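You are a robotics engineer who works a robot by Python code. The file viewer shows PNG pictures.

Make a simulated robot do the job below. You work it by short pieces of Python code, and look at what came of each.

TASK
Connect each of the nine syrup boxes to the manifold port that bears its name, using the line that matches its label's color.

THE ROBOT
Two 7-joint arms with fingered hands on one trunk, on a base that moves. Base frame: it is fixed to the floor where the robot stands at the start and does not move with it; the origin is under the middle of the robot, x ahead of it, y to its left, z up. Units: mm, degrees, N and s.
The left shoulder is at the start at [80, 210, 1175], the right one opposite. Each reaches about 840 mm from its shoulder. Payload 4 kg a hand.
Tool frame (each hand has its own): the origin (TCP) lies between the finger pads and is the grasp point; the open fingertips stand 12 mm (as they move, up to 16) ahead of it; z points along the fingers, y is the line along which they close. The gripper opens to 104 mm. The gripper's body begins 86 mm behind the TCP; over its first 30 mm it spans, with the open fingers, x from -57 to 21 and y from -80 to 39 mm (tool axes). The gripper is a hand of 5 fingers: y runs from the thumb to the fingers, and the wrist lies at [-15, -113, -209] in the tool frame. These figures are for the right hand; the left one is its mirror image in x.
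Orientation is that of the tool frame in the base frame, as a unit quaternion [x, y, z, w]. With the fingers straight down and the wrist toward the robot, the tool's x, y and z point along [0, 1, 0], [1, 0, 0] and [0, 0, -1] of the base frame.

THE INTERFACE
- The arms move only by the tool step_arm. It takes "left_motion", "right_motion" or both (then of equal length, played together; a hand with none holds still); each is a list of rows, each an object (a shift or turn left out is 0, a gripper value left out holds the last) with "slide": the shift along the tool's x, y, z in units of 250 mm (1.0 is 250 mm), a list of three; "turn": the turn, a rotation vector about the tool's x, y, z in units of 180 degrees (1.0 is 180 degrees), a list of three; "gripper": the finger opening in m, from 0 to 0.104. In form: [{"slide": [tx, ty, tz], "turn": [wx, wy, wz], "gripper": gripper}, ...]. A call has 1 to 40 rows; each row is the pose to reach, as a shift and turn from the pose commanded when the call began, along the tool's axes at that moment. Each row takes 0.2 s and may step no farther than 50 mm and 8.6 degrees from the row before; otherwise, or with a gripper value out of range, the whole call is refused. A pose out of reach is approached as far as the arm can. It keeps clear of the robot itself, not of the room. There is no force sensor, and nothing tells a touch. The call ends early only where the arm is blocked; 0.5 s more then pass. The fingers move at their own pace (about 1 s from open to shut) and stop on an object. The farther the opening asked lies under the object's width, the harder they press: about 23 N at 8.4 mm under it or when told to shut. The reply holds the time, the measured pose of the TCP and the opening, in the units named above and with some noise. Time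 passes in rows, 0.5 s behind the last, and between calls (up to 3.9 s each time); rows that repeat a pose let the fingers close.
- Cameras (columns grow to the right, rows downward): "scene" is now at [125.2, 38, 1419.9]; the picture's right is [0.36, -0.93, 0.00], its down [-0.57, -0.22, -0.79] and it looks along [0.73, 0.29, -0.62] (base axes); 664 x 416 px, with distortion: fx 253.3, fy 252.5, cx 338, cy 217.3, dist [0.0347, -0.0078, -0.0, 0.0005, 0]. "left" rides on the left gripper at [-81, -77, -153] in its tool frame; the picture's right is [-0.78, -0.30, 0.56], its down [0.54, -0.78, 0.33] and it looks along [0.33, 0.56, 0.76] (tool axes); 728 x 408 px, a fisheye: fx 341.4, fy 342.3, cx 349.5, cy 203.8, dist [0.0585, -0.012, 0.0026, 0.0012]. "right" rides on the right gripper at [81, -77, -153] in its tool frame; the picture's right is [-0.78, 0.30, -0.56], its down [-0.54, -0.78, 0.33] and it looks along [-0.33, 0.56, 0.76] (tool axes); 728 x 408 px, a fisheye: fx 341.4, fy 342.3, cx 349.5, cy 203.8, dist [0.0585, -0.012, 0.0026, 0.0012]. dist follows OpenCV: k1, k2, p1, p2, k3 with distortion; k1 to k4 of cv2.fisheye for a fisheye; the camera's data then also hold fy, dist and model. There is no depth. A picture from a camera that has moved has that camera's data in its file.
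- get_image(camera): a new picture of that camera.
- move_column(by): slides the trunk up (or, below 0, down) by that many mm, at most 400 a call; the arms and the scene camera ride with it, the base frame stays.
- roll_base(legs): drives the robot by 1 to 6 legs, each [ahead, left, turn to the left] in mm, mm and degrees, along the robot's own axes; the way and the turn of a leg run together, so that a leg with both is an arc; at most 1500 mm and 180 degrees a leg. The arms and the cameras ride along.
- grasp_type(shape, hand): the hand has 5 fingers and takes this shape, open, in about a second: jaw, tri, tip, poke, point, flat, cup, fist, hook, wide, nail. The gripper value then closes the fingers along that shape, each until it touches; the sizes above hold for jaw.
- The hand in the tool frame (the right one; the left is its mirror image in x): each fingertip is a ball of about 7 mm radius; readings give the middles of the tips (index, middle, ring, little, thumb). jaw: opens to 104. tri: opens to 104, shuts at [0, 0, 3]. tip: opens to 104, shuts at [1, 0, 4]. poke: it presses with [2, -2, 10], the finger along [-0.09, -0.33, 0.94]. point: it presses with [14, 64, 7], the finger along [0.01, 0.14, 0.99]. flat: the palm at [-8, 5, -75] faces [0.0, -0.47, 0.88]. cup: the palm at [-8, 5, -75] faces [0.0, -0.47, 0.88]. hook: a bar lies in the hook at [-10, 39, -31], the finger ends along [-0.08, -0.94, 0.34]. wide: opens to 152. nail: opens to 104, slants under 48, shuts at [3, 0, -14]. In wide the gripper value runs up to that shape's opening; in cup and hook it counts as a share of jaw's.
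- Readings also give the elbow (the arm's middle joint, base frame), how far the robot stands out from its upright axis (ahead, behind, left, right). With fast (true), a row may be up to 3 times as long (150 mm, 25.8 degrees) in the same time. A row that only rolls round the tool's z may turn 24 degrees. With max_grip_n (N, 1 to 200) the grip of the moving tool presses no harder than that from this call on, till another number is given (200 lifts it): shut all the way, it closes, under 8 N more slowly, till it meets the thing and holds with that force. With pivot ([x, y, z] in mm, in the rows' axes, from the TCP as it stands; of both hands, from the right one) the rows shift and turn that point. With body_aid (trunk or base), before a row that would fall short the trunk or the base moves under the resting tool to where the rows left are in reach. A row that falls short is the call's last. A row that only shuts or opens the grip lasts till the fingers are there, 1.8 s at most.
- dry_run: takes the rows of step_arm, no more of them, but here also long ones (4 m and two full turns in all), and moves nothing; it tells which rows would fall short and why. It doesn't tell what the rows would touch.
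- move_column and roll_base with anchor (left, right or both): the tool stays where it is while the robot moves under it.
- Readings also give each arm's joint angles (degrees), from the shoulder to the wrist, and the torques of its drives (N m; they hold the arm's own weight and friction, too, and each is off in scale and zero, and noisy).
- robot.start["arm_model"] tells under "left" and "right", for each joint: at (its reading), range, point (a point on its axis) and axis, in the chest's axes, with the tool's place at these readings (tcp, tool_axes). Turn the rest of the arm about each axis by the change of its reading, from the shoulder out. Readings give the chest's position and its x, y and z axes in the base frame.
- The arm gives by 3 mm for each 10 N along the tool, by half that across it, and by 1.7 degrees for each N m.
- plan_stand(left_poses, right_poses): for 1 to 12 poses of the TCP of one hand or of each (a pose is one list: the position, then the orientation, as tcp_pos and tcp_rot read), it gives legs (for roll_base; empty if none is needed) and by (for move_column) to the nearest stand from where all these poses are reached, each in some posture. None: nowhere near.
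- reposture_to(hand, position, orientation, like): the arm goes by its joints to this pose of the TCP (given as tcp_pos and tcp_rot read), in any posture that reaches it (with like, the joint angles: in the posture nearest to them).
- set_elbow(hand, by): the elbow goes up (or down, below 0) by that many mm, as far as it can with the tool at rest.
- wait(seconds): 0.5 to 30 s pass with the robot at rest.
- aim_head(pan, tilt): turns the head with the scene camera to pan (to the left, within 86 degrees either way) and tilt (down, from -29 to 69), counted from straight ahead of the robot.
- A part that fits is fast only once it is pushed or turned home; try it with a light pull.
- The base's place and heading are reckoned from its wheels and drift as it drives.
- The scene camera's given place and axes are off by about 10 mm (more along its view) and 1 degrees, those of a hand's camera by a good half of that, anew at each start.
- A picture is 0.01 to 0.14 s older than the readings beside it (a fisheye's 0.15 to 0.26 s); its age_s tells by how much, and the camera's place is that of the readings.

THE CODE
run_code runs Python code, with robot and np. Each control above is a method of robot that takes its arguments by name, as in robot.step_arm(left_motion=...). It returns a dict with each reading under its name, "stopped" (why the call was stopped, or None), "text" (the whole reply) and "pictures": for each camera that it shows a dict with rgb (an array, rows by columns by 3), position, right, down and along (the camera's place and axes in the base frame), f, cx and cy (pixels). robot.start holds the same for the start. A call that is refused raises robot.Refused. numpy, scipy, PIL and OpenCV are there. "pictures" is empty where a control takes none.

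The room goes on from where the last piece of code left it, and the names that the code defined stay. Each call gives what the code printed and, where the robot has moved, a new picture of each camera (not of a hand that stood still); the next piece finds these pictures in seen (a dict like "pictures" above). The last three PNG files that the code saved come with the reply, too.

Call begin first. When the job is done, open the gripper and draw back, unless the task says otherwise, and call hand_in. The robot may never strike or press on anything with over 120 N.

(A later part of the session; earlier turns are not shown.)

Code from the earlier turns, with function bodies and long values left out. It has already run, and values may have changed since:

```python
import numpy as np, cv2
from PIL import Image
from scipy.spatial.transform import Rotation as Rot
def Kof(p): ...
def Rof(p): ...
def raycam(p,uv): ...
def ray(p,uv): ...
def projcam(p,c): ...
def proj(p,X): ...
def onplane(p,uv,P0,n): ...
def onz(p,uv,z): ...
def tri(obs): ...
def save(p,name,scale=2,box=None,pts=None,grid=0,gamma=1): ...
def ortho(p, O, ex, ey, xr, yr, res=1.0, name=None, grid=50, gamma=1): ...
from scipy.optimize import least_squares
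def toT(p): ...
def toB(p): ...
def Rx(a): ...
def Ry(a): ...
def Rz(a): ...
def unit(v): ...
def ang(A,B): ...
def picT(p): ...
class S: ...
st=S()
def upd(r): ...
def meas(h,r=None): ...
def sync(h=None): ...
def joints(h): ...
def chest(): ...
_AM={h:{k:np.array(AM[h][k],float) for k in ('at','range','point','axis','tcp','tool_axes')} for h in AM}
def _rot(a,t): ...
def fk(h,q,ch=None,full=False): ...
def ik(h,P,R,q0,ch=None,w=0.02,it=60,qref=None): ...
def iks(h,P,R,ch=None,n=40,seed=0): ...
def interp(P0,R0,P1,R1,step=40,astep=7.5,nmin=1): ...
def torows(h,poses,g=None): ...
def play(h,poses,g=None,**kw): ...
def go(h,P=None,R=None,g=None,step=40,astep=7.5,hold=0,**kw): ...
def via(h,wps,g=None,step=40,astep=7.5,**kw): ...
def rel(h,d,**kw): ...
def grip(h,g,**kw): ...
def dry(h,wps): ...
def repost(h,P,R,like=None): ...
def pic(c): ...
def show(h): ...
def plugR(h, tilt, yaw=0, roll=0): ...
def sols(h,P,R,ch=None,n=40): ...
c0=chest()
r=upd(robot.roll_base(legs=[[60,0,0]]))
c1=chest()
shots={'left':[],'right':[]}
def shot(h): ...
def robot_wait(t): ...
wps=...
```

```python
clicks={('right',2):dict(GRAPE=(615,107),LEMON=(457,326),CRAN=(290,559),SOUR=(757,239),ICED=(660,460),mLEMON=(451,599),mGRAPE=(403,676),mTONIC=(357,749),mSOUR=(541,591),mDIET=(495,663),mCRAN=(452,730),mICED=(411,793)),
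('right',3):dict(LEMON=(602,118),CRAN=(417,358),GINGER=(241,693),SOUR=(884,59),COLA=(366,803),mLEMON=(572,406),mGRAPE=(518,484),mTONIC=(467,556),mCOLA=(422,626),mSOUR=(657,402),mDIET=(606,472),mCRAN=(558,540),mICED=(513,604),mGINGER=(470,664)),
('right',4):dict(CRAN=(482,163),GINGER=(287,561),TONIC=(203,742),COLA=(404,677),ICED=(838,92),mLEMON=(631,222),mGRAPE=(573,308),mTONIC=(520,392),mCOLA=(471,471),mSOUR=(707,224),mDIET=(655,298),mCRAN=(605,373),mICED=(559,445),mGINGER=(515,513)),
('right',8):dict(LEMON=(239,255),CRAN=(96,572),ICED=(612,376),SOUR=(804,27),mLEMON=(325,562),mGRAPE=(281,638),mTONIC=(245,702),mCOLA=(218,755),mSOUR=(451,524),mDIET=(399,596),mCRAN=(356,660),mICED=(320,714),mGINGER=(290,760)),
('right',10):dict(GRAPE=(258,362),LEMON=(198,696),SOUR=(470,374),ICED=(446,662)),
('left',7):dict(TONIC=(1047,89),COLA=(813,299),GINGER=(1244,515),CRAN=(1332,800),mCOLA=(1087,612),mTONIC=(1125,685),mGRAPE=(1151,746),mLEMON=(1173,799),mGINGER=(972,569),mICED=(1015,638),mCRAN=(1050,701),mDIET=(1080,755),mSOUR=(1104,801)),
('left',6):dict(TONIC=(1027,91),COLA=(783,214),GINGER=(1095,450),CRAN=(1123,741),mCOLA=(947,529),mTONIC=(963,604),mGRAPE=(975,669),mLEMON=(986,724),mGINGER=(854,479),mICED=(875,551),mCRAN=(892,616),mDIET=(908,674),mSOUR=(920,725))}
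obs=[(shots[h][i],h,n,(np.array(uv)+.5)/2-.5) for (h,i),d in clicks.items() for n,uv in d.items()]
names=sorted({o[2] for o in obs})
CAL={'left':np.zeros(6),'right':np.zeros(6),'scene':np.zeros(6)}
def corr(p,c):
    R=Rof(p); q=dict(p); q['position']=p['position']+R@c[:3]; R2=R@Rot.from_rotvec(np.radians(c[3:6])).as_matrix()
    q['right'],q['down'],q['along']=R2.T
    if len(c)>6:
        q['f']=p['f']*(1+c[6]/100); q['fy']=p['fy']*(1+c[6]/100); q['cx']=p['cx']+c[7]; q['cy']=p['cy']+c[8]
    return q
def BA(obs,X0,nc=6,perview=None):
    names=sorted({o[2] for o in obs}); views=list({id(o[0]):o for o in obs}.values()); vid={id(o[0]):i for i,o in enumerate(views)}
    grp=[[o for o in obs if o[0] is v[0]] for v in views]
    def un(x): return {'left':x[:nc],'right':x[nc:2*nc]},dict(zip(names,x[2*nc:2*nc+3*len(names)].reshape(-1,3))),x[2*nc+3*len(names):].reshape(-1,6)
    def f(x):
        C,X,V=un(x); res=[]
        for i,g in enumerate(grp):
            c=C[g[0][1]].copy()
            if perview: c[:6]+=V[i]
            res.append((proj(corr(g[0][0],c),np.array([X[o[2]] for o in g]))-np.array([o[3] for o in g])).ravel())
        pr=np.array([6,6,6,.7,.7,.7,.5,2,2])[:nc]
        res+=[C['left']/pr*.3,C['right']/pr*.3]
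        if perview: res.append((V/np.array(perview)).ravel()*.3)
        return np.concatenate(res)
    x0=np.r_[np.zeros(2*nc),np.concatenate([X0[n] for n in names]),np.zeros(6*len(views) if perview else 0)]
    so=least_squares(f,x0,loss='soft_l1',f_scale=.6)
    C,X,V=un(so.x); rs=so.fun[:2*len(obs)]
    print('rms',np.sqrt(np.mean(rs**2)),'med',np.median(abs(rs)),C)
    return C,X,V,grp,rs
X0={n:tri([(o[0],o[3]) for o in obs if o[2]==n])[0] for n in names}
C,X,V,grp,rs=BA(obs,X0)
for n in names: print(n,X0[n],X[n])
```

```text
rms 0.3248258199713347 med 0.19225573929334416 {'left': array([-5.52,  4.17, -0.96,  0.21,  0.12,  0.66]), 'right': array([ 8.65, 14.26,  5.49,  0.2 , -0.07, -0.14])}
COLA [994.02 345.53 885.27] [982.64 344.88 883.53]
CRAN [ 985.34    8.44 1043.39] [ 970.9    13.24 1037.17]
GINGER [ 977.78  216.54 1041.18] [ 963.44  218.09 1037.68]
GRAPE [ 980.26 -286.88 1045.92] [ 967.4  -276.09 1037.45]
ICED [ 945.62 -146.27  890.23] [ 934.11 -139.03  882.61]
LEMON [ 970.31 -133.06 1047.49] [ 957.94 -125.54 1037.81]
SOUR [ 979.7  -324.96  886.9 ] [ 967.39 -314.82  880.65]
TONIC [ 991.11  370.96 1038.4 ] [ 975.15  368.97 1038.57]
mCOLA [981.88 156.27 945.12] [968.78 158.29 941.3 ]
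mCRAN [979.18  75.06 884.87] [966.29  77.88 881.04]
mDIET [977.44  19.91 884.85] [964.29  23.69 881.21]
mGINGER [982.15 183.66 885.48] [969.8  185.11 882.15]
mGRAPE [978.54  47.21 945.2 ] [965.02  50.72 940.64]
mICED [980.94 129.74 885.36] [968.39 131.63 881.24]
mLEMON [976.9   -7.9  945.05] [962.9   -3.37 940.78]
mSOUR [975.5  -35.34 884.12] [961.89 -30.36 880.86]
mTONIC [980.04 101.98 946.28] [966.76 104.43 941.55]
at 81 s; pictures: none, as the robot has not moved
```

```python
lib4=r'''
from scipy.ndimage import map_coordinates, gaussian_filter
from scipy.optimize import minimize
def gray(p):
    im=p['rgb'].astype(float); return im@np.array([.45,.4,.15])
def samp(g,uv): return map_coordinates(g,[uv[:,1],uv[:,0]],order=1,mode='nearest')
def finddisc(p,X,bright,rad=12.5,yaw=0,search=5,d=1.6):
    g=gray(p); ev=Rz(yaw)@[0,1,0]; ez=np.array([0,0,1.]); a=np.linspace(0,2*np.pi,48,endpoint=False)
    D=np.cos(a)[:,None]*ev+np.sin(a)[:,None]*ez
    uv=proj(p,X+D*rad)
    if uv[:,0].min()<1 or uv[:,1].min()<1 or uv[:,0].max()>g.shape[1]-2 or uv[:,1].max()>g.shape[0]-2: return None
    def prof(x):
        c=X+x[0]*ev+x[1]*ez; r=x[2] if len(x)>2 else rad
        i=samp(g,proj(p,c+D*(r-d))); o=samp(g,proj(p,c+D*(r+d)))
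        return (i-o)/(i+o+20)*(1 if bright else -1)
    def sc(x): return -np.mean(np.sqrt(np.maximum(prof(x),0)+.01))
    G=[(a_,b_) for a_ in np.arange(-search,search+.1,1.25) for b_ in np.arange(-search,search+.1,1.25)]
    x=np.array(min(G,key=sc),float)
    so=minimize(sc,np.r_[x,rad],method='Nelder-Mead',options=dict(xatol=.02,fatol=1e-6,initial_simplex=np.r_[x,rad]+np.r_[np.zeros((1,3)),np.eye(3)*.6]))
    pr=prof(so.x); c=X+so.x[0]*ev+so.x[1]*ez
    return dict(uv=proj(p,c),X=c,r=so.x[2],q=np.percentile(pr,8),m=np.median(pr),off=so.x[:2])
'''
exec(lib4)
obs2=[]
for h in shots:
    for i,p in enumerate(shots[h]):
        pc=corr(p,C[h]); n0=len(obs2); rr_=[]
        for n in names:
            d=finddisc(pc,X[n],n[0]=='m')
            if d and d['q']>0.06 and abs(d['r']-12.5)<1.5 and np.hypot(*d['off'])<6:
                obs2.append((p,h,n,d['uv'])); rr_.append((n,round(d['r'],1),d['off'].round(1).tolist()))
        print(h,i,len(obs2)-n0,rr_[:3])
C,X,V,grp,rs=BA(obs2,X)
C9,X9,V,grp,rs=BA(obs2,X,9)
Cp,Xp,V,grp,rs=BA(obs2,X,6,[.7,.7,.7,.1,.1,.1]); print(V)
for n in names: print(n,X[n],X9[n],Xp[n])
```

```text
left 0 4 [('COLA', np.float64(12.8), [3.3, 1.7]), ('GINGER', np.float64(13.3), [2.3, 0.7]), ('TONIC', np.float64(13.3), [2.5, 1.5])]
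left 1 2 [('COLA', np.float64(13.0), [3.7, 1.0]), ('TONIC', np.float64(13.3), [2.6, 0.2])]
left 2 7 [('COLA', np.float64(13.0), [2.8, 2.6]), ('GINGER', np.float64(13.3), [2.7, 0.8]), ('TONIC', np.float64(13.0), [2.0, 1.2])]
left 3 13 [('COLA', np.float64(12.7), [0.4, 2.5]), ('CRAN', np.float64(13.3), [2.2, 0.3]), ('GINGER', np.float64(13.3), [0.3, 1.1])]
left 4 13 [('COLA', np.float64(12.8), [0.9, 0.2]), ('CRAN', np.float64(13.4), [0.2, -0.3]), ('GINGER', np.float64(13.4), [-0.7, 0.3])]
left 5 5 [('GINGER', np.float64(13.1), [0.7, 1.2]), ('TONIC', np.float64(12.7), [0.1, 1.2]), ('mCOLA', np.float64(13.2), [2.0, 2.2])]
left 6 13 [('COLA', np.float64(13.3), [-0.3, -0.6]), ('CRAN', np.float64(13.3), [-0.3, -0.9]), ('GINGER', np.float64(13.5), [-0.9, -0.6])]
left 7 13 [('COLA', np.float64(13.3), [-0.1, 0.0]), ('CRAN', np.float64(13.4), [-0.7, -0.4]), ('GINGER', np.float64(13.8), [-0.7, -0.1])]
left 8 2 [('COLA', np.float64(13.3), [1.1, -0.2]), ('TONIC', np.float64(13.6), [0.9, -0.6])]
left 9 2 [('COLA', np.float64(13.1), [1.3, 0.1]), ('TONIC', np.float64(13.4), [1.0, 0.4])]
right 0 7 [('GRAPE', np.float64(13.5), [1.8, 0.4]), ('ICED', np.float64(12.8), [0.8, 2.4]), ('LEMON', np.float64(13.3), [1.0, 1.4])]
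right 1 4 [('GRAPE', np.float64(13.4), [0.5, -0.6]), ('ICED', np.float64(13.2), [0.6, 0.7]), ('LEMON', np.float64(13.4), [0.4, 0.0])]
right 2 12 [('CRAN', np.float64(13.5), [0.2, -0.1]), ('GRAPE', np.float64(13.3), [-0.0, -0.6]), ('ICED', np.float64(13.1), [0.4, 0.4])]
right 3 13 [('CRAN', np.float64(13.4), [-0.1, 0.3]), ('GINGER', np.float64(12.8), [-0.5, 0.7]), ('LEMON', np.float64(13.6), [-0.2, -0.1])]
right 4 14 [('COLA', np.float64(12.4), [1.9, -1.9]), ('CRAN', np.float64(13.4), [0.2, -0.3]), ('GINGER', np.float64(13.1), [0.4, 0.0])]
right 5 13 [('COLA', np.float64(12.2), [0.1, 0.2]), ('CRAN', np.float64(13.4), [-0.4, 0.5]), ('GINGER', np.float64(13.1), [-0.8, 1.0])]
right 6 5 [('CRAN', np.float64(13.3), [-1.0, -0.3]), ('GRAPE', np.float64(12.8), [-1.9, -0.3]), ('LEMON', np.float64(13.3), [-0.5, -0.3])]
right 7 14 [('COLA', np.float64(11.9), [-1.3, -1.1]), ('CRAN', np.float64(13.2), [0.1, 0.4]), ('GINGER', np.float64(12.4), [-2.0, -0.1])]
right 8 12 [('CRAN', np.float64(13.1), [-0.0, -0.2]), ('ICED', np.float64(12.9), [-0.1, 0.2]), ('LEMON', np.float64(13.5), [-0.1, -0.5])]
right 9 3 [('GRAPE', np.float64(14.0), [0.4, -1.4]), ('ICED', np.float64(13.3), [1.2, -2.9]), ('SOUR', np.float64(13.7), [-0.1, -2.9])]
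right 10 4 [('GRAPE', np.float64(13.6), [0.0, -1.2]), ('ICED', np.float64(12.8), [-0.4, -1.4]), ('LEMON', np.float64(13.3), [-0.1, -0.6])]
rms 0.5139880673974648 med 0.3502818157850953 {'left': array([-4.66,  0.68, -3.49, -0.22, -0.01,  0.73]), 'right': array([ 6.3 , 13.35,  4.71, -0.01,  0.  , -0.16])}
rms 0.49524480483992533 med 0.33149631542642055 {'left': array([-5.44, -0.74, -4.76,  0.65, -0.71,  0.67,  0.23, -5.07, -6.41]), 'right': array([ 6.27, 13.42,  4.04, -0.02, -0.31, -0.15,  0.21, -1.64,  0.33])}
rms 0.07391679054451357 med 0.047008570016501494 {'left': array([-2.87,  0.97, -4.5 , -0.17, -0.1 ,  0.75]), 'right': array([ 6.14, 11.99,  4.72, -0.03, -0.08, -0.11])}
[[-0.11  0.53  0.15 -0.04 -0.02  0.04]
 [ 0.14  0.16 -0.28 -0.03  0.02  0.02]
 [ 0.31  0.64 -0.28 -0.07  0.02  0.  ]
 [-0.38  0.   -0.78 -0.04 -0.01 -0.04]
 [ 0.05 -0.29  0.08 -0.04  0.02 -0.  ]
 [ 0.13  0.13 -0.02 -0.02  0.02  0.04]
 [ 0.5  -0.3   0.06  0.07  0.03 -0.03]
 [-0.57 -0.67  0.2   0.04 -0.05 -0.02]
 [-0.09  0.05  0.54  0.1  -0.03  0.02]
 [-0.05 -0.24  0.21  0.05 -0.01 -0.02]
 [ 1.19 -0.16 -0.21  0.01  0.07 -0.02]
 [ 0.36 -0.11  0.05  0.05  0.04 -0.03]
 [ 0.14 -0.32  0.05  0.02  0.02  0.05]
 [-0.05 -0.19  0.46  0.03  0.01 -0.04]
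 [-0.08 -0.46  0.06  0.02 -0.04  0.02]
 [ 0.1   0.04 -0.21  0.01  0.01 -0.03]
 [-0.29  0.06 -0.01 -0.02 -0.03  0.05]
 [-0.01  0.49  0.09 -0.08 -0.    0.02]
 [ 0.05  0.38 -0.79  0.01  0.01 -0.05]
 [-0.66 -0.32  0.16  0.02 -0.05  0.06]
 [-0.47  0.8   0.33 -0.08 -0.04 -0.03]]
COLA [982.43 346.05 885.43] [982.93 346.11 885.24] [983.87 345.93 885.71]
CRAN [ 971.18   14.08 1038.98] [ 971.25   14.06 1039.18] [ 972.07   13.25 1039.9 ]
GINGER [ 964.25  218.92 1039.69] [ 964.45  219.04 1039.83] [ 965.71  218.12 1040.3 ]
GRAPE [ 968.6  -274.74 1037.55] [ 968.76 -274.82 1037.83] [ 967.41 -274.93 1039.61]
ICED [ 935.35 -137.57  883.47] [ 935.63 -137.6   883.49] [ 935.96 -138.4   884.6 ]
LEMON [ 959.42 -124.53 1038.82] [ 959.51 -124.56 1039.08] [ 959.79 -125.32 1039.79]
SOUR [ 966.93 -312.19  882.3 ] [ 967.72 -312.65  881.79] [ 967.12 -312.68  884.17]
TONIC [ 976.57  370.44 1040.1 ] [ 976.9   370.64 1040.27] [ 978.35  370.13 1040.56]
mCOLA [968.63 159.27 943.51] [968.86 159.23 943.66] [969.75 158.53 944.26]
mCRAN [965.75  78.43 883.48] [965.93  78.32 883.71] [966.93  77.88 884.12]
mDIET [963.82  24.54 883.3 ] [963.99  24.44 883.56] [964.88  23.87 883.89]
mGINGER [970.03 186.12 883.48] [970.27 186.01 883.6 ] [970.99 185.54 884.26]
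mGRAPE [964.56  51.36 943.2 ] [964.71  51.32 943.4 ] [965.66  50.7  943.98]
mICED [967.85 132.44 883.35] [968.03 132.28 883.6 ] [968.92 131.72 884.13]
mLEMON [962.73  -2.33 943.23] [962.88  -2.36 943.44] [963.69  -3.05 943.93]
mSOUR [961.69 -29.3  883.32] [961.86 -29.37 883.6 ] [962.71 -29.99 883.9 ]
mTONIC [966.8  105.3  943.13] [966.98 105.24 943.32] [967.8  104.53 944.02]
at 81 s; pictures: none, as the robot has not moved
```

```python
CAL={'left':Cp['left'],'right':Cp['right']}; PORT={k:v.copy() for k,v in Xp.items()}
TC={}
for h in shots:
    ps=[p['tcp'][1].T@(p['position']-p['tcp'][0]) for p in shots[h]]
    Rm=Rot.from_matrix([p['tcp'][1].T@Rof(p) for p in shots[h]]).mean().as_matrix()
    base=dict(shots[h][0]); base['position']=np.mean(ps,0); base['right'],base['down'],base['along']=Rm.T
    TC[h]=corr(base,CAL[h]); print(h,base['position'],TC[h]['position'])
ims=[]
for h in shots:
    ft=np.array(st.r[h+'_fingertips'])[[0,4]]; p=shots[h][-1]
    a=np.linspace(0,2*np.pi,16); pts=[]
    for f in ft:
        d=unit(f-TC[h]['position']); e1=unit(np.cross(d,[1,0,0])); e2=np.cross(d,e1)
        pts+=list(proj(TC[h],f+7*(np.cos(a)[:,None]*e1+np.sin(a)[:,None]*e2)))
    ims.append(save(p,None,4,(270,170,420,350),pts))
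Image.fromarray(np.hstack(ims)).save('a.png')
R_=[corr(p,CAL['right']) for p in shots['right']]; L_=[corr(p,CAL['left']) for p in shots['left']]
h2=lambda x,y:((x+.5)/2-.5,(y+.5)/2-.5)
print('top back left',tri([(R_[3],h2(510,731)),(R_[4],h2(606,556)),(L_[6],h2(903,745))]))
print('top back right',tri([(R_[3],h2(672,513)),(R_[2],h2(526,714)),(R_[5],(431,79))]))
print('manifold bottom left',tri([(R_[3],h2(484,694)),(R_[4],h2(525,545)),(L_[6],h2(806,429)),(L_[7],h2(907,523))]))
print('manifold bottom right',tri([(R_[2],h2(594,567)),(R_[4],h2(752,205))]))
print('cola bottom right',tri([(R_[4],h2(472,613)),(L_[6],h2(778,322)),(L_[7],h2(843,414))]))
print('iced bottom left',tri([(R_[4],h2(791,191)),(R_[8],h2(567,478)),(R_[2],h2(628,556))]))
print('ginger bottom right',tri([(R_[4],h2(392,464)),(R_[3],h2(338,618)),(L_[6],h2(1047,556)),(L_[7],h2(1206,633))]))
print('cran bottom left',tri([(R_[4],h2(459,306)),(R_[3],h2(404,483)),(R_[2],h2(288,676))]))
save(L_[7],'b.png',8,(30,55,130,165),grid=10)
```

```text
left [ -82.12  -77.02 -152.19] [ -80.88  -79.43 -156.89]
right [  80.66  -77.22 -151.79] [  67.91  -82.1  -147.63]
top back left (array([851.73, 124.13, 983.69]), [[-0.1, -1.2], [-0.6, 1.0], [-0.6, 0.5]])
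top back right (array([846.13,   1.23, 983.65]), [[-0.4, -0.4], [-0.7, -0.5], [1.1, 0.9]])
manifold bottom left (array([973.72, 214.76, 852.44]), [[-0.3, -0.6], [-0.9, -0.1], [-0.2, 0.6], [-1.3, 0.5]])
manifold bottom right (array([962.14, -59.03, 853.19]), [[0.1, 0.1], [-0.1, -0.2]])
cola bottom right (array([981.72, 284.47, 853.24]), [[-0.2, -0.1], [-0.1, -0.0], [-0.1, 0.2]])
iced bottom left (array([944.45, -78.07, 851.45]), [[-0.2, 0.4], [-0.2, 0.3], [0.3, -0.6]])
ginger bottom right (array([ 962.83,  156.32, 1007.84]), [[-0.6, 0.1], [0.8, 0.0], [0.2, -0.3], [0.1, 0.4]])
cran bottom left (array([ 974.81,   75.19, 1005.83]), [[0.1, 0.6], [0.3, -0.3], [-0.4, -0.2]])
at 81 s; pictures: a.png, b.png
```

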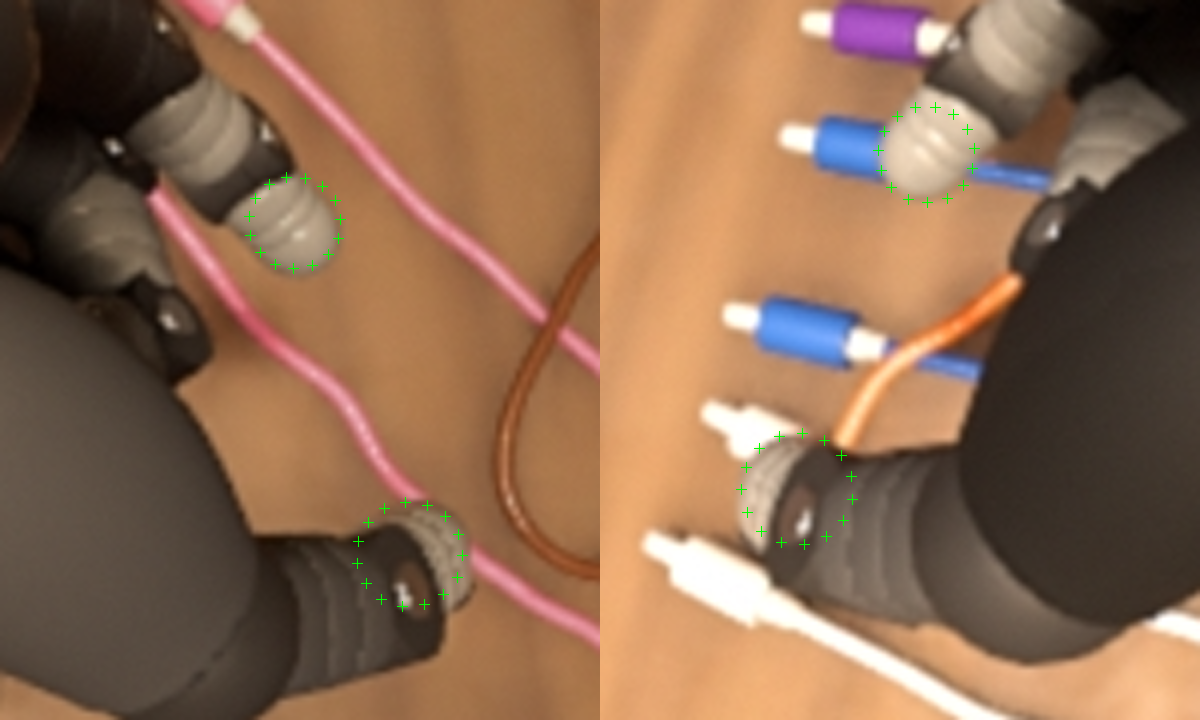

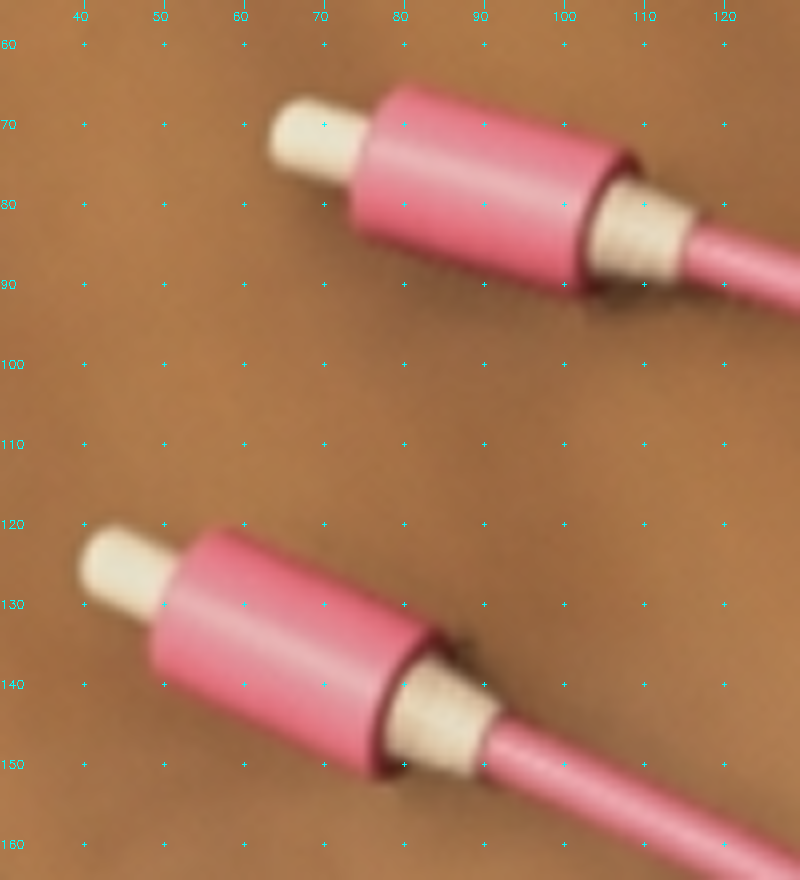

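```python
lib5=r'''
ZT=852.5; YAW=-2.2
def cam_at(h,P,R):
    q=dict(TC[h]); q['position']=P+R@TC[h]['position']; q['right'],q['down'],q['along']=(R@Rof(TC[h])).T; return q
def hp(h,wait=0.5):
    if wait: robot_wait(wait)
    p=pic(h); q=corr(p,CAL[h]); q['raw']=p; q['ft']=np.array(st.r[h+'_fingertips']); q['hand']=h
    Rt=Rof(q)@Rof(TC[h]).T; q['T']=(q['position']-Rt@TC[h]['position'],Rt)
    return q
HANDPTS=np.array([[0,28,4,8],[0,-28,3,8],[0,40,-25,12],[8,30,-70,16],[-42,22,-70,16],[-42,25,-40,14],[-10,30,-40,14],[0,-40,-35,13],[5,-35,-75,22],[-15,-10,-95,40],[-15,-45,-125,45],[-15,-75,-160,50],[-15,-113,-209,60],[78,-78,-152,38],[40,-90,-180,25]],float)
def handpts(h,P,R):
    q=HANDPTS[:,:3]*([1,1,1] if h=='right' else [-1,1,1]); return P+q@R.T,HANDPTS[:,3]
BOX={'diet':([680,0,850],[852,126,984])}
def boxdist(X,lo,hi): return np.linalg.norm(np.maximum(np.maximum(np.array(lo)-X,X-np.array(hi)),0),axis=1)
def clear(X,r):
    d={'table':boxdist(X,[545,-620,820],[1250,1500,ZT])-r,'rack':boxdist(X,[956,-400,850],[1250,470,1200])-r,'iced':boxdist(X,[928,-200,850],[1000,-76,984])-r}
    for k,(lo,hi) in BOX.items(): d[k]=boxdist(X,lo,hi)-r
    k=min(d,key=lambda k:d[k].min()); return d[k].min(),k,int(d[k].argmin())
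def armpts(h,q,ch=None):
    P,R,pts,ax=fk(h,q,ch,True); X,r=handpts(h,P,R)
    A=[pts[3]+(pts[5]-pts[3])*t for t in (0,.25,.5,.75)]+[pts[1]+(pts[3]-pts[1])*t for t in (.4,.7)]
    return np.r_[X,A],np.r_[r,[65,55,50,50,55,55]]
def armgap(a,b):
    return (np.linalg.norm(a[0][:,None]-b[0][None],axis=2)-a[1][:,None]-b[1][None]).min()
def lookposes(h,Cpos,target,px,other=None,ch=None,q0=None,spins=range(0,360,15),top=4,verbose=True):
    dc=Rof(TC[h])@raycam(TC[h],px)[0]; d=unit(np.array(target,float)-Cpos)
    R0=Rot.align_vectors([d],[dc])[0].as_matrix(); out=[]; q0=joints(h) if q0 is None else q0; m=_AM[h]
    oth='left' if h=='right' else 'right'; B=armpts(oth,joints(oth) if other is None else other,ch)
    for s_ in spins:
        R=Rot.from_rotvec(d*np.radians(s_)).as_matrix()@R0; P=Cpos-R@TC[h]['position']
        if clear(*handpts(h,P,R))[0]<15: continue
        q,e=ik(h,P,R,q0,ch,qref=q0)
        if e>1: continue
        A=armpts(h,q,ch); c=clear(*A); g=armgap(A,B); marg=np.minimum(q-m['range'][:,0],m['range'][:,1]-q).min()
        cost=np.abs(q-q0).sum()/7+max(0,20-marg)*2+max(0,40-c[0])*2+max(0,50-g)*2
        out.append((cost,P,R,q,c,g))
    out.sort(key=lambda o:o[0])
    if verbose:
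        for o in out[:top]: print(round(o[0]),o[1].round(),o[3].round(),o[4],round(o[5]))
    return out
'''
exec(lib5)
Pr=np.array([780,-60,1080.]);Rr=plugR('right',45,0,0)
go('right',Pr,Rr,g=17,hold=3); show('right')
out=lookposes('left',np.array([740,290,1110.]),[740,-60,1110],(520,200))
```

```text
right P [ 779.33  -62.01 1080.5 ] cmdErr [-0.67 -2.01  0.5 ] aErr [ 0.04  0.07 -0.02] w 17.8 q [-39.2  25.9  11.8 103.7 -58.5 -98.2 107. ] elb [ 415.57  -38.99 1013.8 ]
23 [ 645.  121. 1106.] [ 57.  25. -62.  99.  98. -91. 119.] (np.float64(73.87844176942053), 'diet', 3) 54
25 [ 649.  121. 1082.] [ 60.  22. -64.  97.  93. -89. 101.] (np.float64(45.64589159607796), 'diet', 2) 72
39 [ 647.  121. 1131.] [ 54.  30. -59.  99. 104. -92. 137.] (np.float64(98.54587064470643), 'diet', 3) 42
50 [ 824.  121. 1066.] [ 33.  59. -89.  46.  -2.  65. 102.] (np.float64(53.15422250842614), 'diet', 1) 139
at 84 s; pictures: scene, right
```

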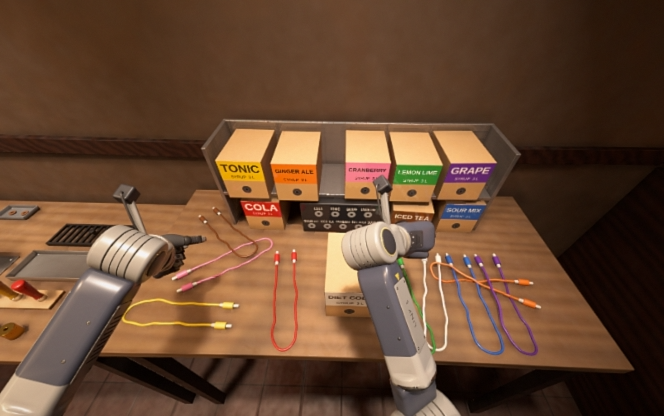

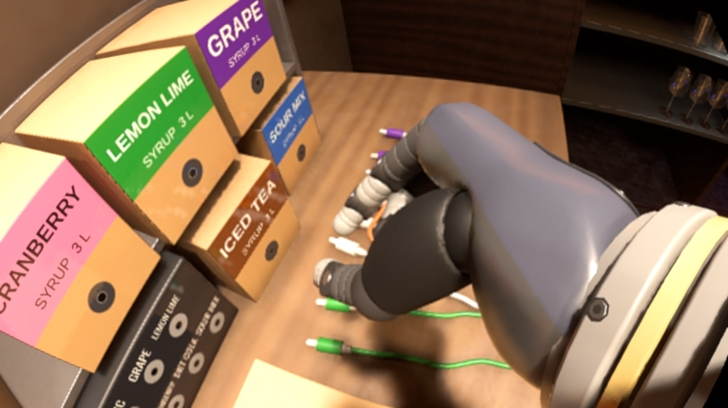

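```python
lib6=r'''
def check(h,wps,ch=None,verbose=True):
    P0,R0=st.cmd[h]; q=joints(h); oth='left' if h=='right' else 'right'; B=armpts(oth,joints(oth),ch); m=_AM[h]
    wc=(1e9,); wg=1e9; we=0; wm=1e9
    for P,R in wps:
        P=P0 if P is None else np.array(P,float); R=R0 if R is None else R
        for p_,r_ in interp(P0,R0,P,R,25,6):
            q,e=ik(h,p_,r_,q,ch); A=armpts(h,q,ch); wc=min(wc,clear(*A)); wg=min(wg,armgap(A,B)); we=max(we,e); wm=min(wm,np.minimum(q-m['range'][:,0],m['range'][:,1]-q).min())
        P0,R0=P,R
    d=dry(h,wps); ok=d.startswith('every row')
    if verbose: print(h,'clear',(round(wc[0]),)+tuple(wc[1:]),'gap',round(wg),'ikerr',round(we,1),'marg',round(wm),'q',q.round(),'OK' if ok else d[:600])
    return ok,wc[0],wg
def safego(h,wps,minc=10,ming=25,**kw):
    ok,c,g=check(h,wps)
    if ok and c>=minc and g>=ming: return via(h,wps,**kw)
    print('NOT MOVED'); return False
'''
exec(lib6)
go('right',[780,-120,1080])
out=lookposes('left',np.array([745,230,1075.]),[745,-120,1090],(520,200))
o=out[0]
if safego('left',[(o[1]+[0,100,30],o[2]),(o[1],o[2])]):
    p=hp('left'); P,R=meas('right')
    ortho(p,P,[1,0,0],[0,0,1],(-200,80),(220,-50),0.3,'a.png',20,gamma=.7)
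```

```text
25 [ 652.   62. 1103.] [ 45.  26. -61.  94. 100. -84. 132.] (np.float64(58.79364077582922), 'diet', 3) 64
29 [ 661.   63. 1127.] [ 41.  30. -58.  93. 107. -84. 148.] (np.float64(85.63400121505224), 'diet', 3) 58
45 [ 650.   61. 1079.] [ 49.  22. -64.  94.  95. -82. 115.] (np.float64(30.803172651131163), 'diet', 3) 78
55 [ 838.   61. 1061.] [ 18.  57. -82.  34.   1.  70.  84.] (np.float64(40.6585556648713), 'diet', 7) 141
left clear (59, 'diet', 3) gap 64 ikerr 0.0 marg 11 q [ 42.  24. -56.  94.  98. -86. 133.] OK
at 90 s; pictures: scene, right, left, a.png
```

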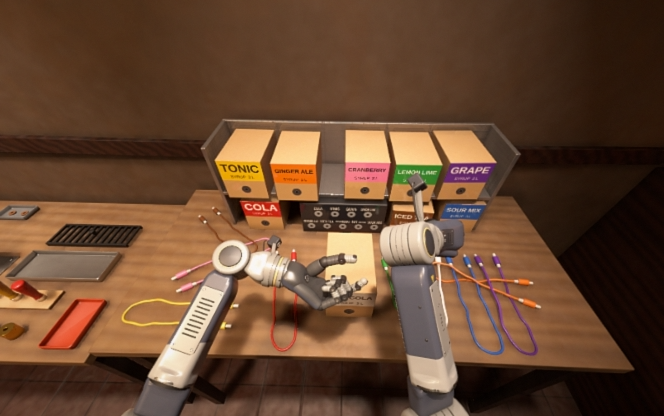

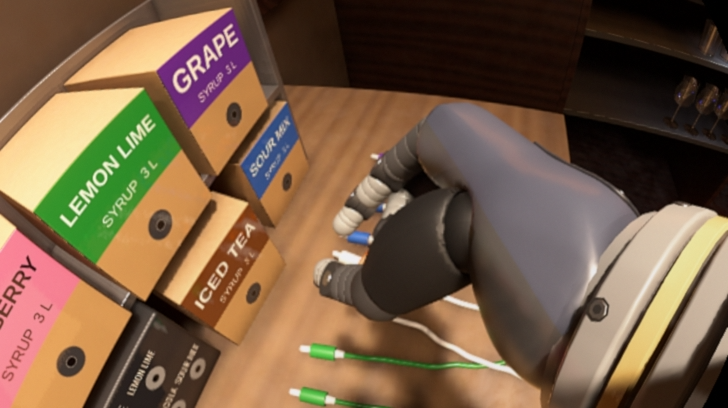

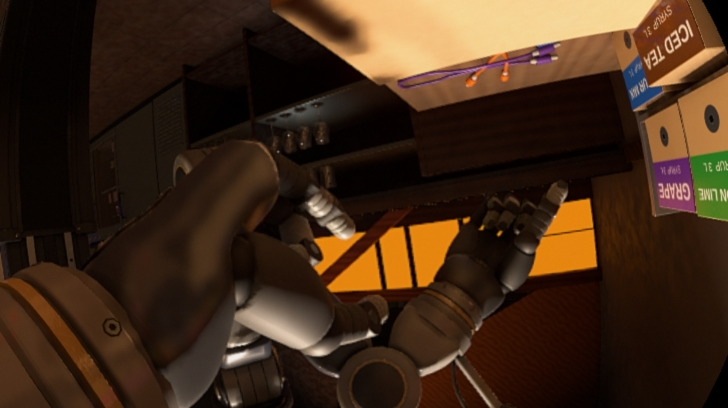

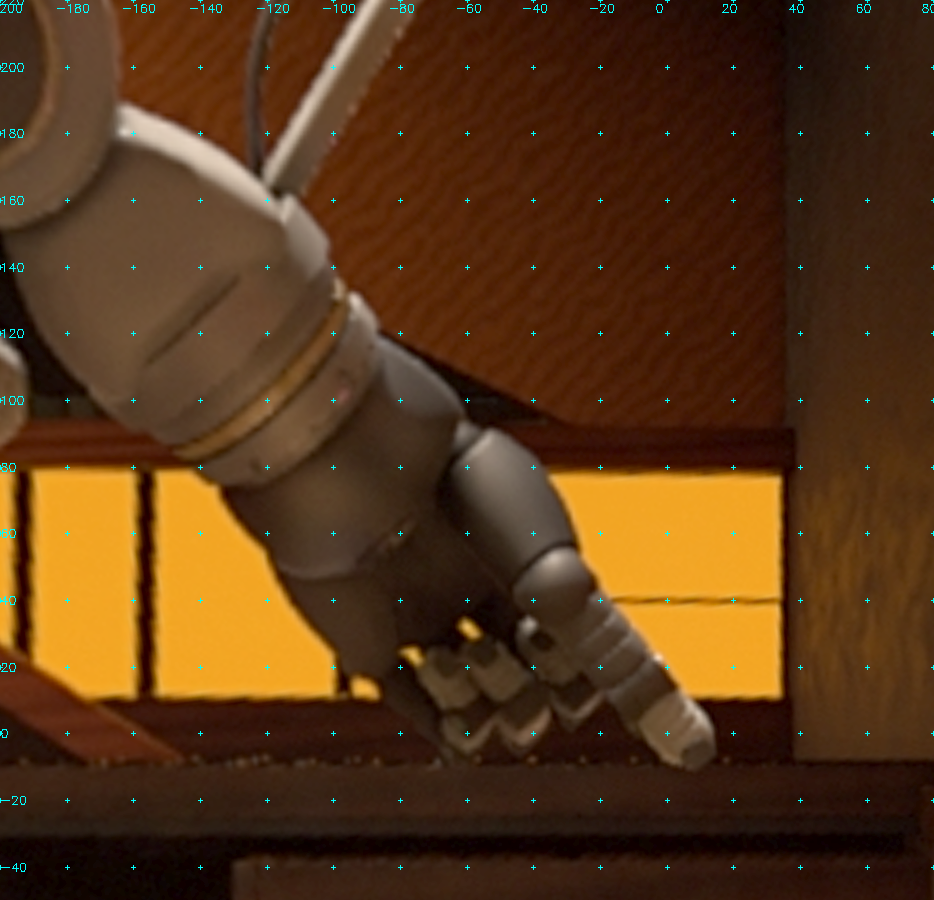

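```python
HOME={'left':(np.array([760,420,1060.]),plugR('left',45,0,-25)),'right':(np.array([760,-220,1060.]),plugR('right',45,0,25))}
HANDPTS[5]=[-44,15,-36,13]; HANDPTS[6]=[-12,15,-26,13]; HANDPTS[4]=[-42,18,-72,16]
safego('left',[(st.cmd['left'][0]+[0,150,20],None),HOME['left']])
ok=safego('right',[([640,-150,1060],plugR('right',55,30,30)),([630,-30,1000],plugR('right',55,30,30))])
pA=hp('right'); show('right')
ok=safego('right',[([600,20,960],plugR('right',55,20,30))])
pB=hp('right'); show('right')
save(pA,'a.png',2); save(pB,'b.png',2)
```

```text
left clear (62, 'diet', 3) gap 76 ikerr 0.0 marg 8 q [ 73.  49. -78. 116.  21. -92. 137.] OK
right clear (52, 'diet', 0) gap 289 ikerr 0.1 marg 8 q [-22. -27.   5. 135.  -7. -64. 110.] OK
right P [ 630.53  -31.35 1001.7 ] cmdErr [ 0.53 -1.35  1.7 ] aErr [ 0.06  0.02 -0.05] w 17.8 q [-20.5 -26.7   5.2 135.7  -5.8 -63.9 109.2] elb [ 185.44 -164.12 1034.2 ]
right clear (49, 'diet', 0) gap 308 ikerr 0.1 marg 14 q [-20. -28. -21. 127. -41. -66. 143.] OK
right P [602.13  20.94 962.6 ] cmdErr [2.13 0.94 2.6 ] aErr [-0.01 -0.18 -0.12] w 17.8 q [-20.9 -28.4 -21.3 127.4 -41.7 -66.3 143.7] elb [ 184.27 -173.54 1038.1 ]
at 99 s; pictures: scene, right, left, a.png, b.png
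```

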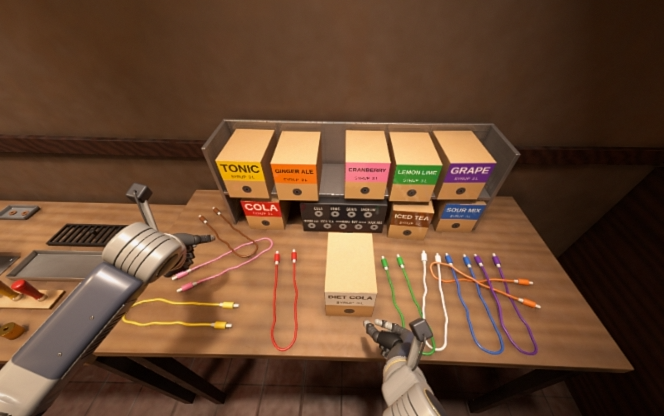

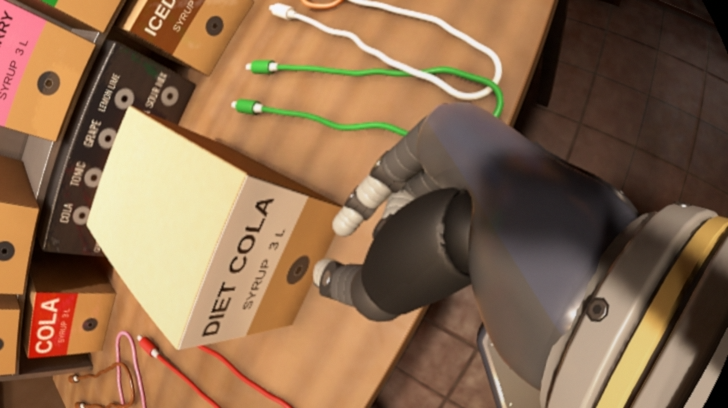

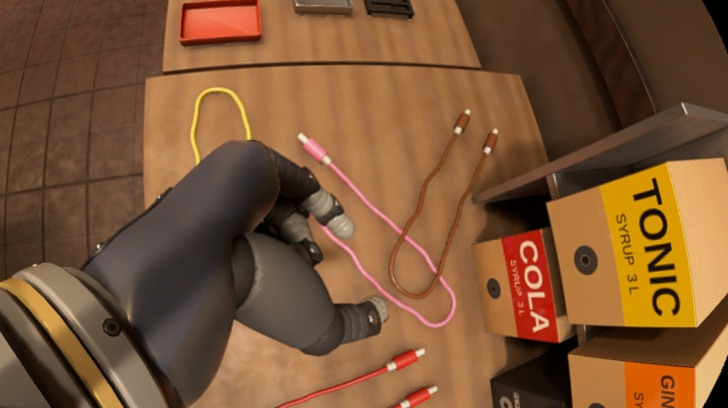

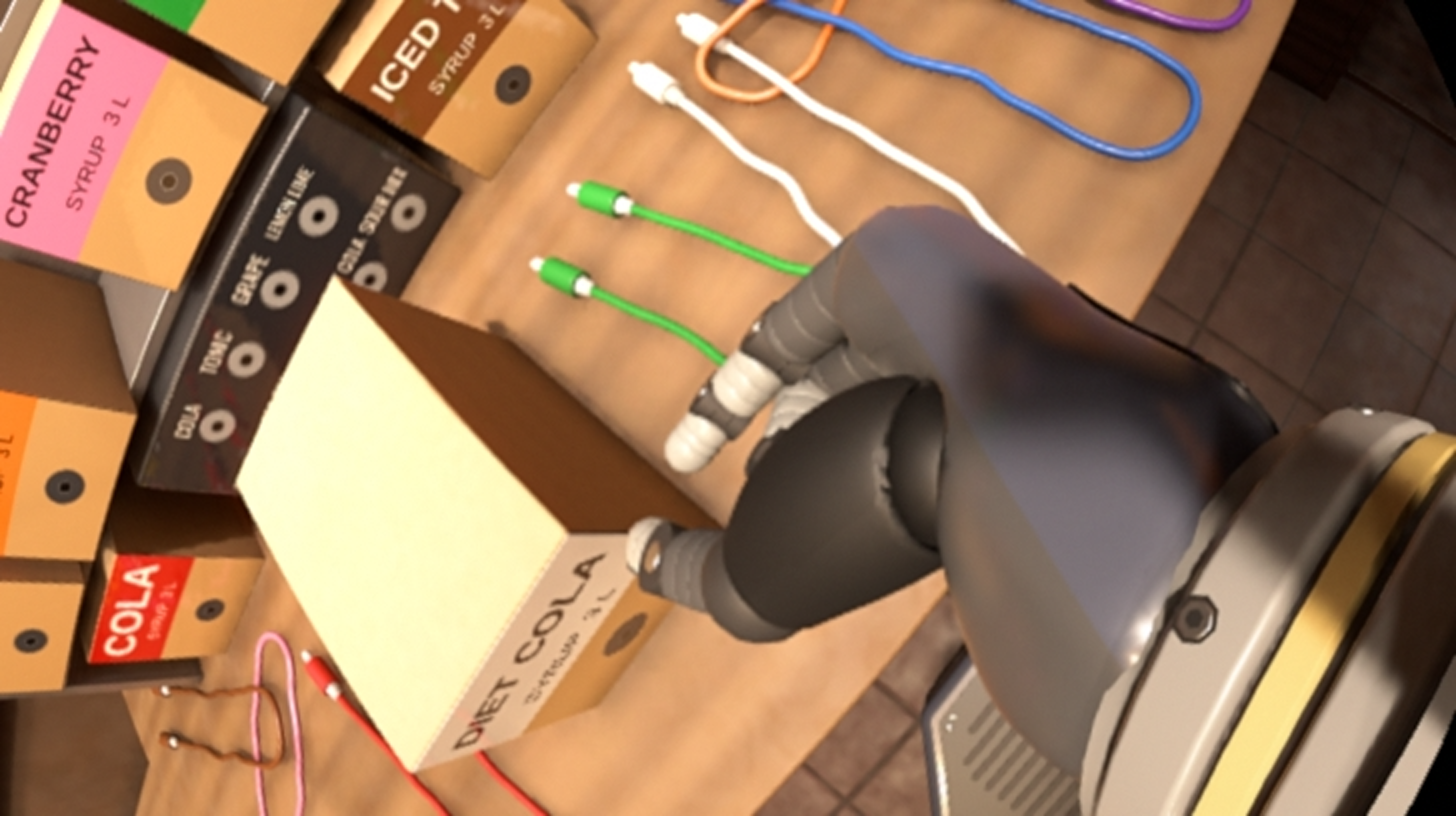

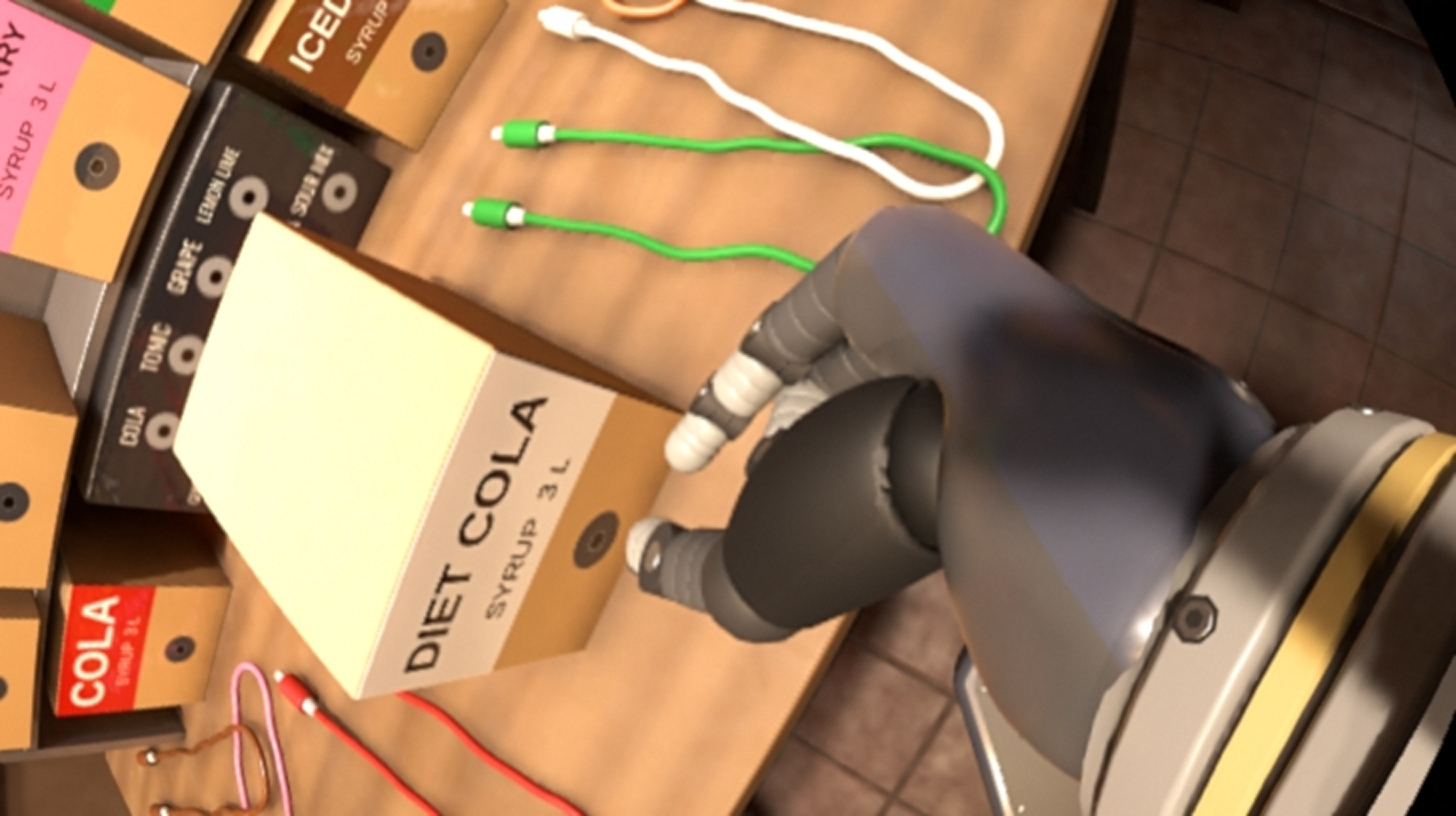

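```python
for n,a,b in (('FR',(568,533),(495,349)),('FL',(414,771),(357,698)),('BR',(336,275),(259,211)),('BL',(236,486),(173,449))):
    print(n,onz(pA,h2(*a),983.6),onz(pB,h2(*b),983.6))
print('FL bottom',onz(pB,h2(585,648),ZT),onz(pA,h2(600,706),ZT))
print('port',tri([(pA,h2(626,634)),(pB,h2(597,540))]))
print('edge',onz(pB,[h2(1105,10),h2(1025,240),h2(845,620),h2(735,812)],ZT))
safego('right',[([640,-120,1040],plugR('right',55,30,30))])
for zz in (980,912):
  for h,v,yw in (('right',-8,90),('left',127,-90)):
    for u in (765,660):
        R=plugR(h,60,yw,0); q,e=ik(h,np.array([u,v,zz]),R,joints(h),qref=joints(h)); print(h,u,zz,q.round(),round(e,1),fk(h,q,None,True)[2][3].round())
```

```text
FR [663.27   6.34 983.6 ] [665.1    8.27 983.6 ]
FL [667.28 128.2  983.6 ] [669.88 132.02 983.6 ]
BR [847.1   -1.55 983.6 ] [850.74   1.06 983.6 ]
BL [851.41 124.96 983.6 ] [856.51 126.05 983.6 ]
FL bottom [668.69 130.3  852.5 ] [666.19 127.28 852.5 ]
port (array([666.6 ,  69.92, 883.14]), [[-1.4, 0.2], [1.5, -0.5]])
edge [[ 554.94 -238.87  852.5 ]
 [ 558.47 -113.48  852.5 ]
 [ 565.62   56.67  852.5 ]
 [ 569.05  156.97  852.5 ]]
right clear (58, 'diet', 0) gap 329 ikerr 0.1 marg 8 q [-18. -17.  35. 138.  24. -78.  84.] OK
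right 765 980 [-12.  14.  32.  89.  55. -76.  -1.] 0.0 [380. -90. 998.]
right 660 980 [-21.  -9.  37. 107.  66. -71.   1.] 0.0 [ 264. -123. 1000.]
left 765 980 [  53.   66. -116.   91.    9.   -1.  125.] 0.0 [ 484.  540. 1181.]
left 660 980 [  73.   59. -127.  110.    1.   -9.  118.] 0.0 [ 394.  563. 1149.]
right 765 912 [-14.  12.  35.  78.  59. -70. -13.] 0.0 [371. -90. 996.]
right 660 912 [-19. -11.  33.  96.  71. -64. -11.] 0.0 [ 254. -126. 1002.]
left 765 912 [  53.   55. -116.   80.    3.    5.  122.] 0.0 [ 468.  518. 1129.]
left 660 912 [  76.   49. -131.   98.   -4.   -1.  113.] 0.0 [ 373.  539. 1106.]
at 101 s; pictures: scene, right
```

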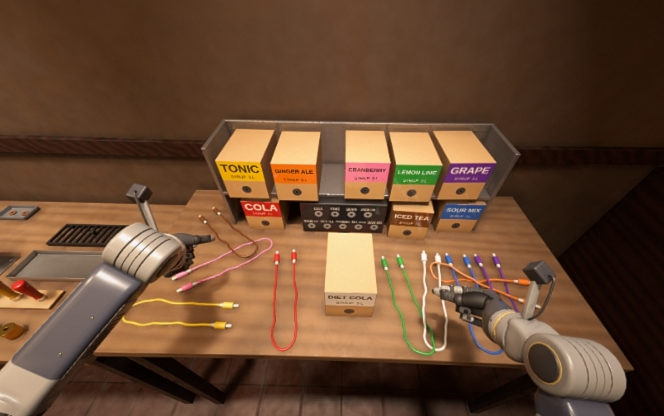

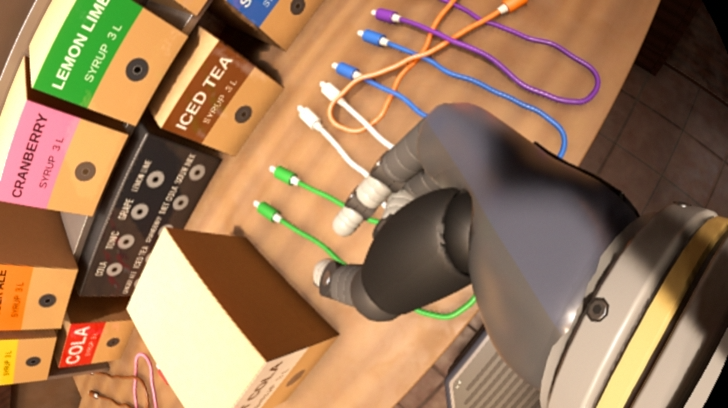

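```python
DIET0=np.array([666.3,68.5,883.5])
def play2(pl,pr,gl=None,gr=None,**kw):
    n=max(len(pl),len(pr)); pl=pl+[pl[-1]]*(n-len(pl)); pr=pr+[pr[-1]]*(n-len(pr))
    r=upd(robot.step_arm(left_motion=torows('left',pl,gl),right_motion=torows('right',pr,gr),**kw))
    st.cmd['left']=pl[-1][:2]; st.cmd['right']=pr[-1][:2]
    if r.get('stopped'): print(r['text'].split('clock')[0]); sync(); return False
    return True
def rel2(dl,dr,step=5,**kw):
    n=int(np.ceil(max(np.linalg.norm(dl),np.linalg.norm(dr))/step))
    f=lambda h,d:[(st.cmd[h][0]+np.array(d)*k/n,st.cmd[h][1]) for k in range(1,n+1)]
    return play2(f('left',dl),f('right',dr),**kw)
RcR=plugR('right',60,88,0); RcL=plugR('left',60,-92,0)
safego('right',[([765,-60,1030],RcR)],g=60)
safego('left',[([765,260,1050],plugR('left',55,-50,-10))],g=60); show('left')
r=upd(robot.set_elbow(hand='left',by=-200)); show('left')
safego('left',[([765,190,1030],RcL)]); show('left'); show('right')
```

```text
right clear (64, 'diet', 1) gap 391 ikerr 0.0 marg 12 q [-13.  22.  46.  93.  49. -91.   0.] OK
left clear (126, 'diet', 1) gap 281 ikerr 0.0 marg 27 q [  76.   54. -100.  118.   21.  -51.  117.] OK
left P [ 761.66  260.15 1049.4 ] cmdErr [-3.34  0.15 -0.6 ] aErr [ 0.1  0.2 -0. ] w 58.3 q [  76.9   54.5 -101.4  119.2   19.7  -51.7  117.5] elb [ 369.56  552.59 1124.  ]
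left P [ 762.73  259.89 1050.3 ] cmdErr [-2.27 -0.11  0.3 ] aErr [0.09 0.28 0.12] w 58.3 q [ 67.6  10.4 -65.4 119.   18.3 -67.2  68.8] elb [332.34 357.68 995.5 ]
left clear (66, 'diet', 0) gap 228 ikerr 0.0 marg 31 q [ 63.  28. -66.  95.  74. -57.  20.] OK
left P [ 763.22  187.67 1029.7 ] cmdErr [-1.78 -2.33 -0.3 ] aErr [ 0.05 -0.03  0.12] w 58.4 q [ 62.5  26.8 -65.6  95.9  72.8 -57.5  20.2] elb [ 374.1   428.77 1020.8 ]
right P [ 764.    -58.02 1030.4 ] cmdErr [-1.    1.98  0.4 ] aErr [ 0.34 -0.09  0.2 ] w 58.8 q [-14.2  21.7  47.2  94.   49.4 -91.5   0.2] elb [ 423.37  -74.43 1008.6 ]
at 109 s; pictures: scene, right, left
```

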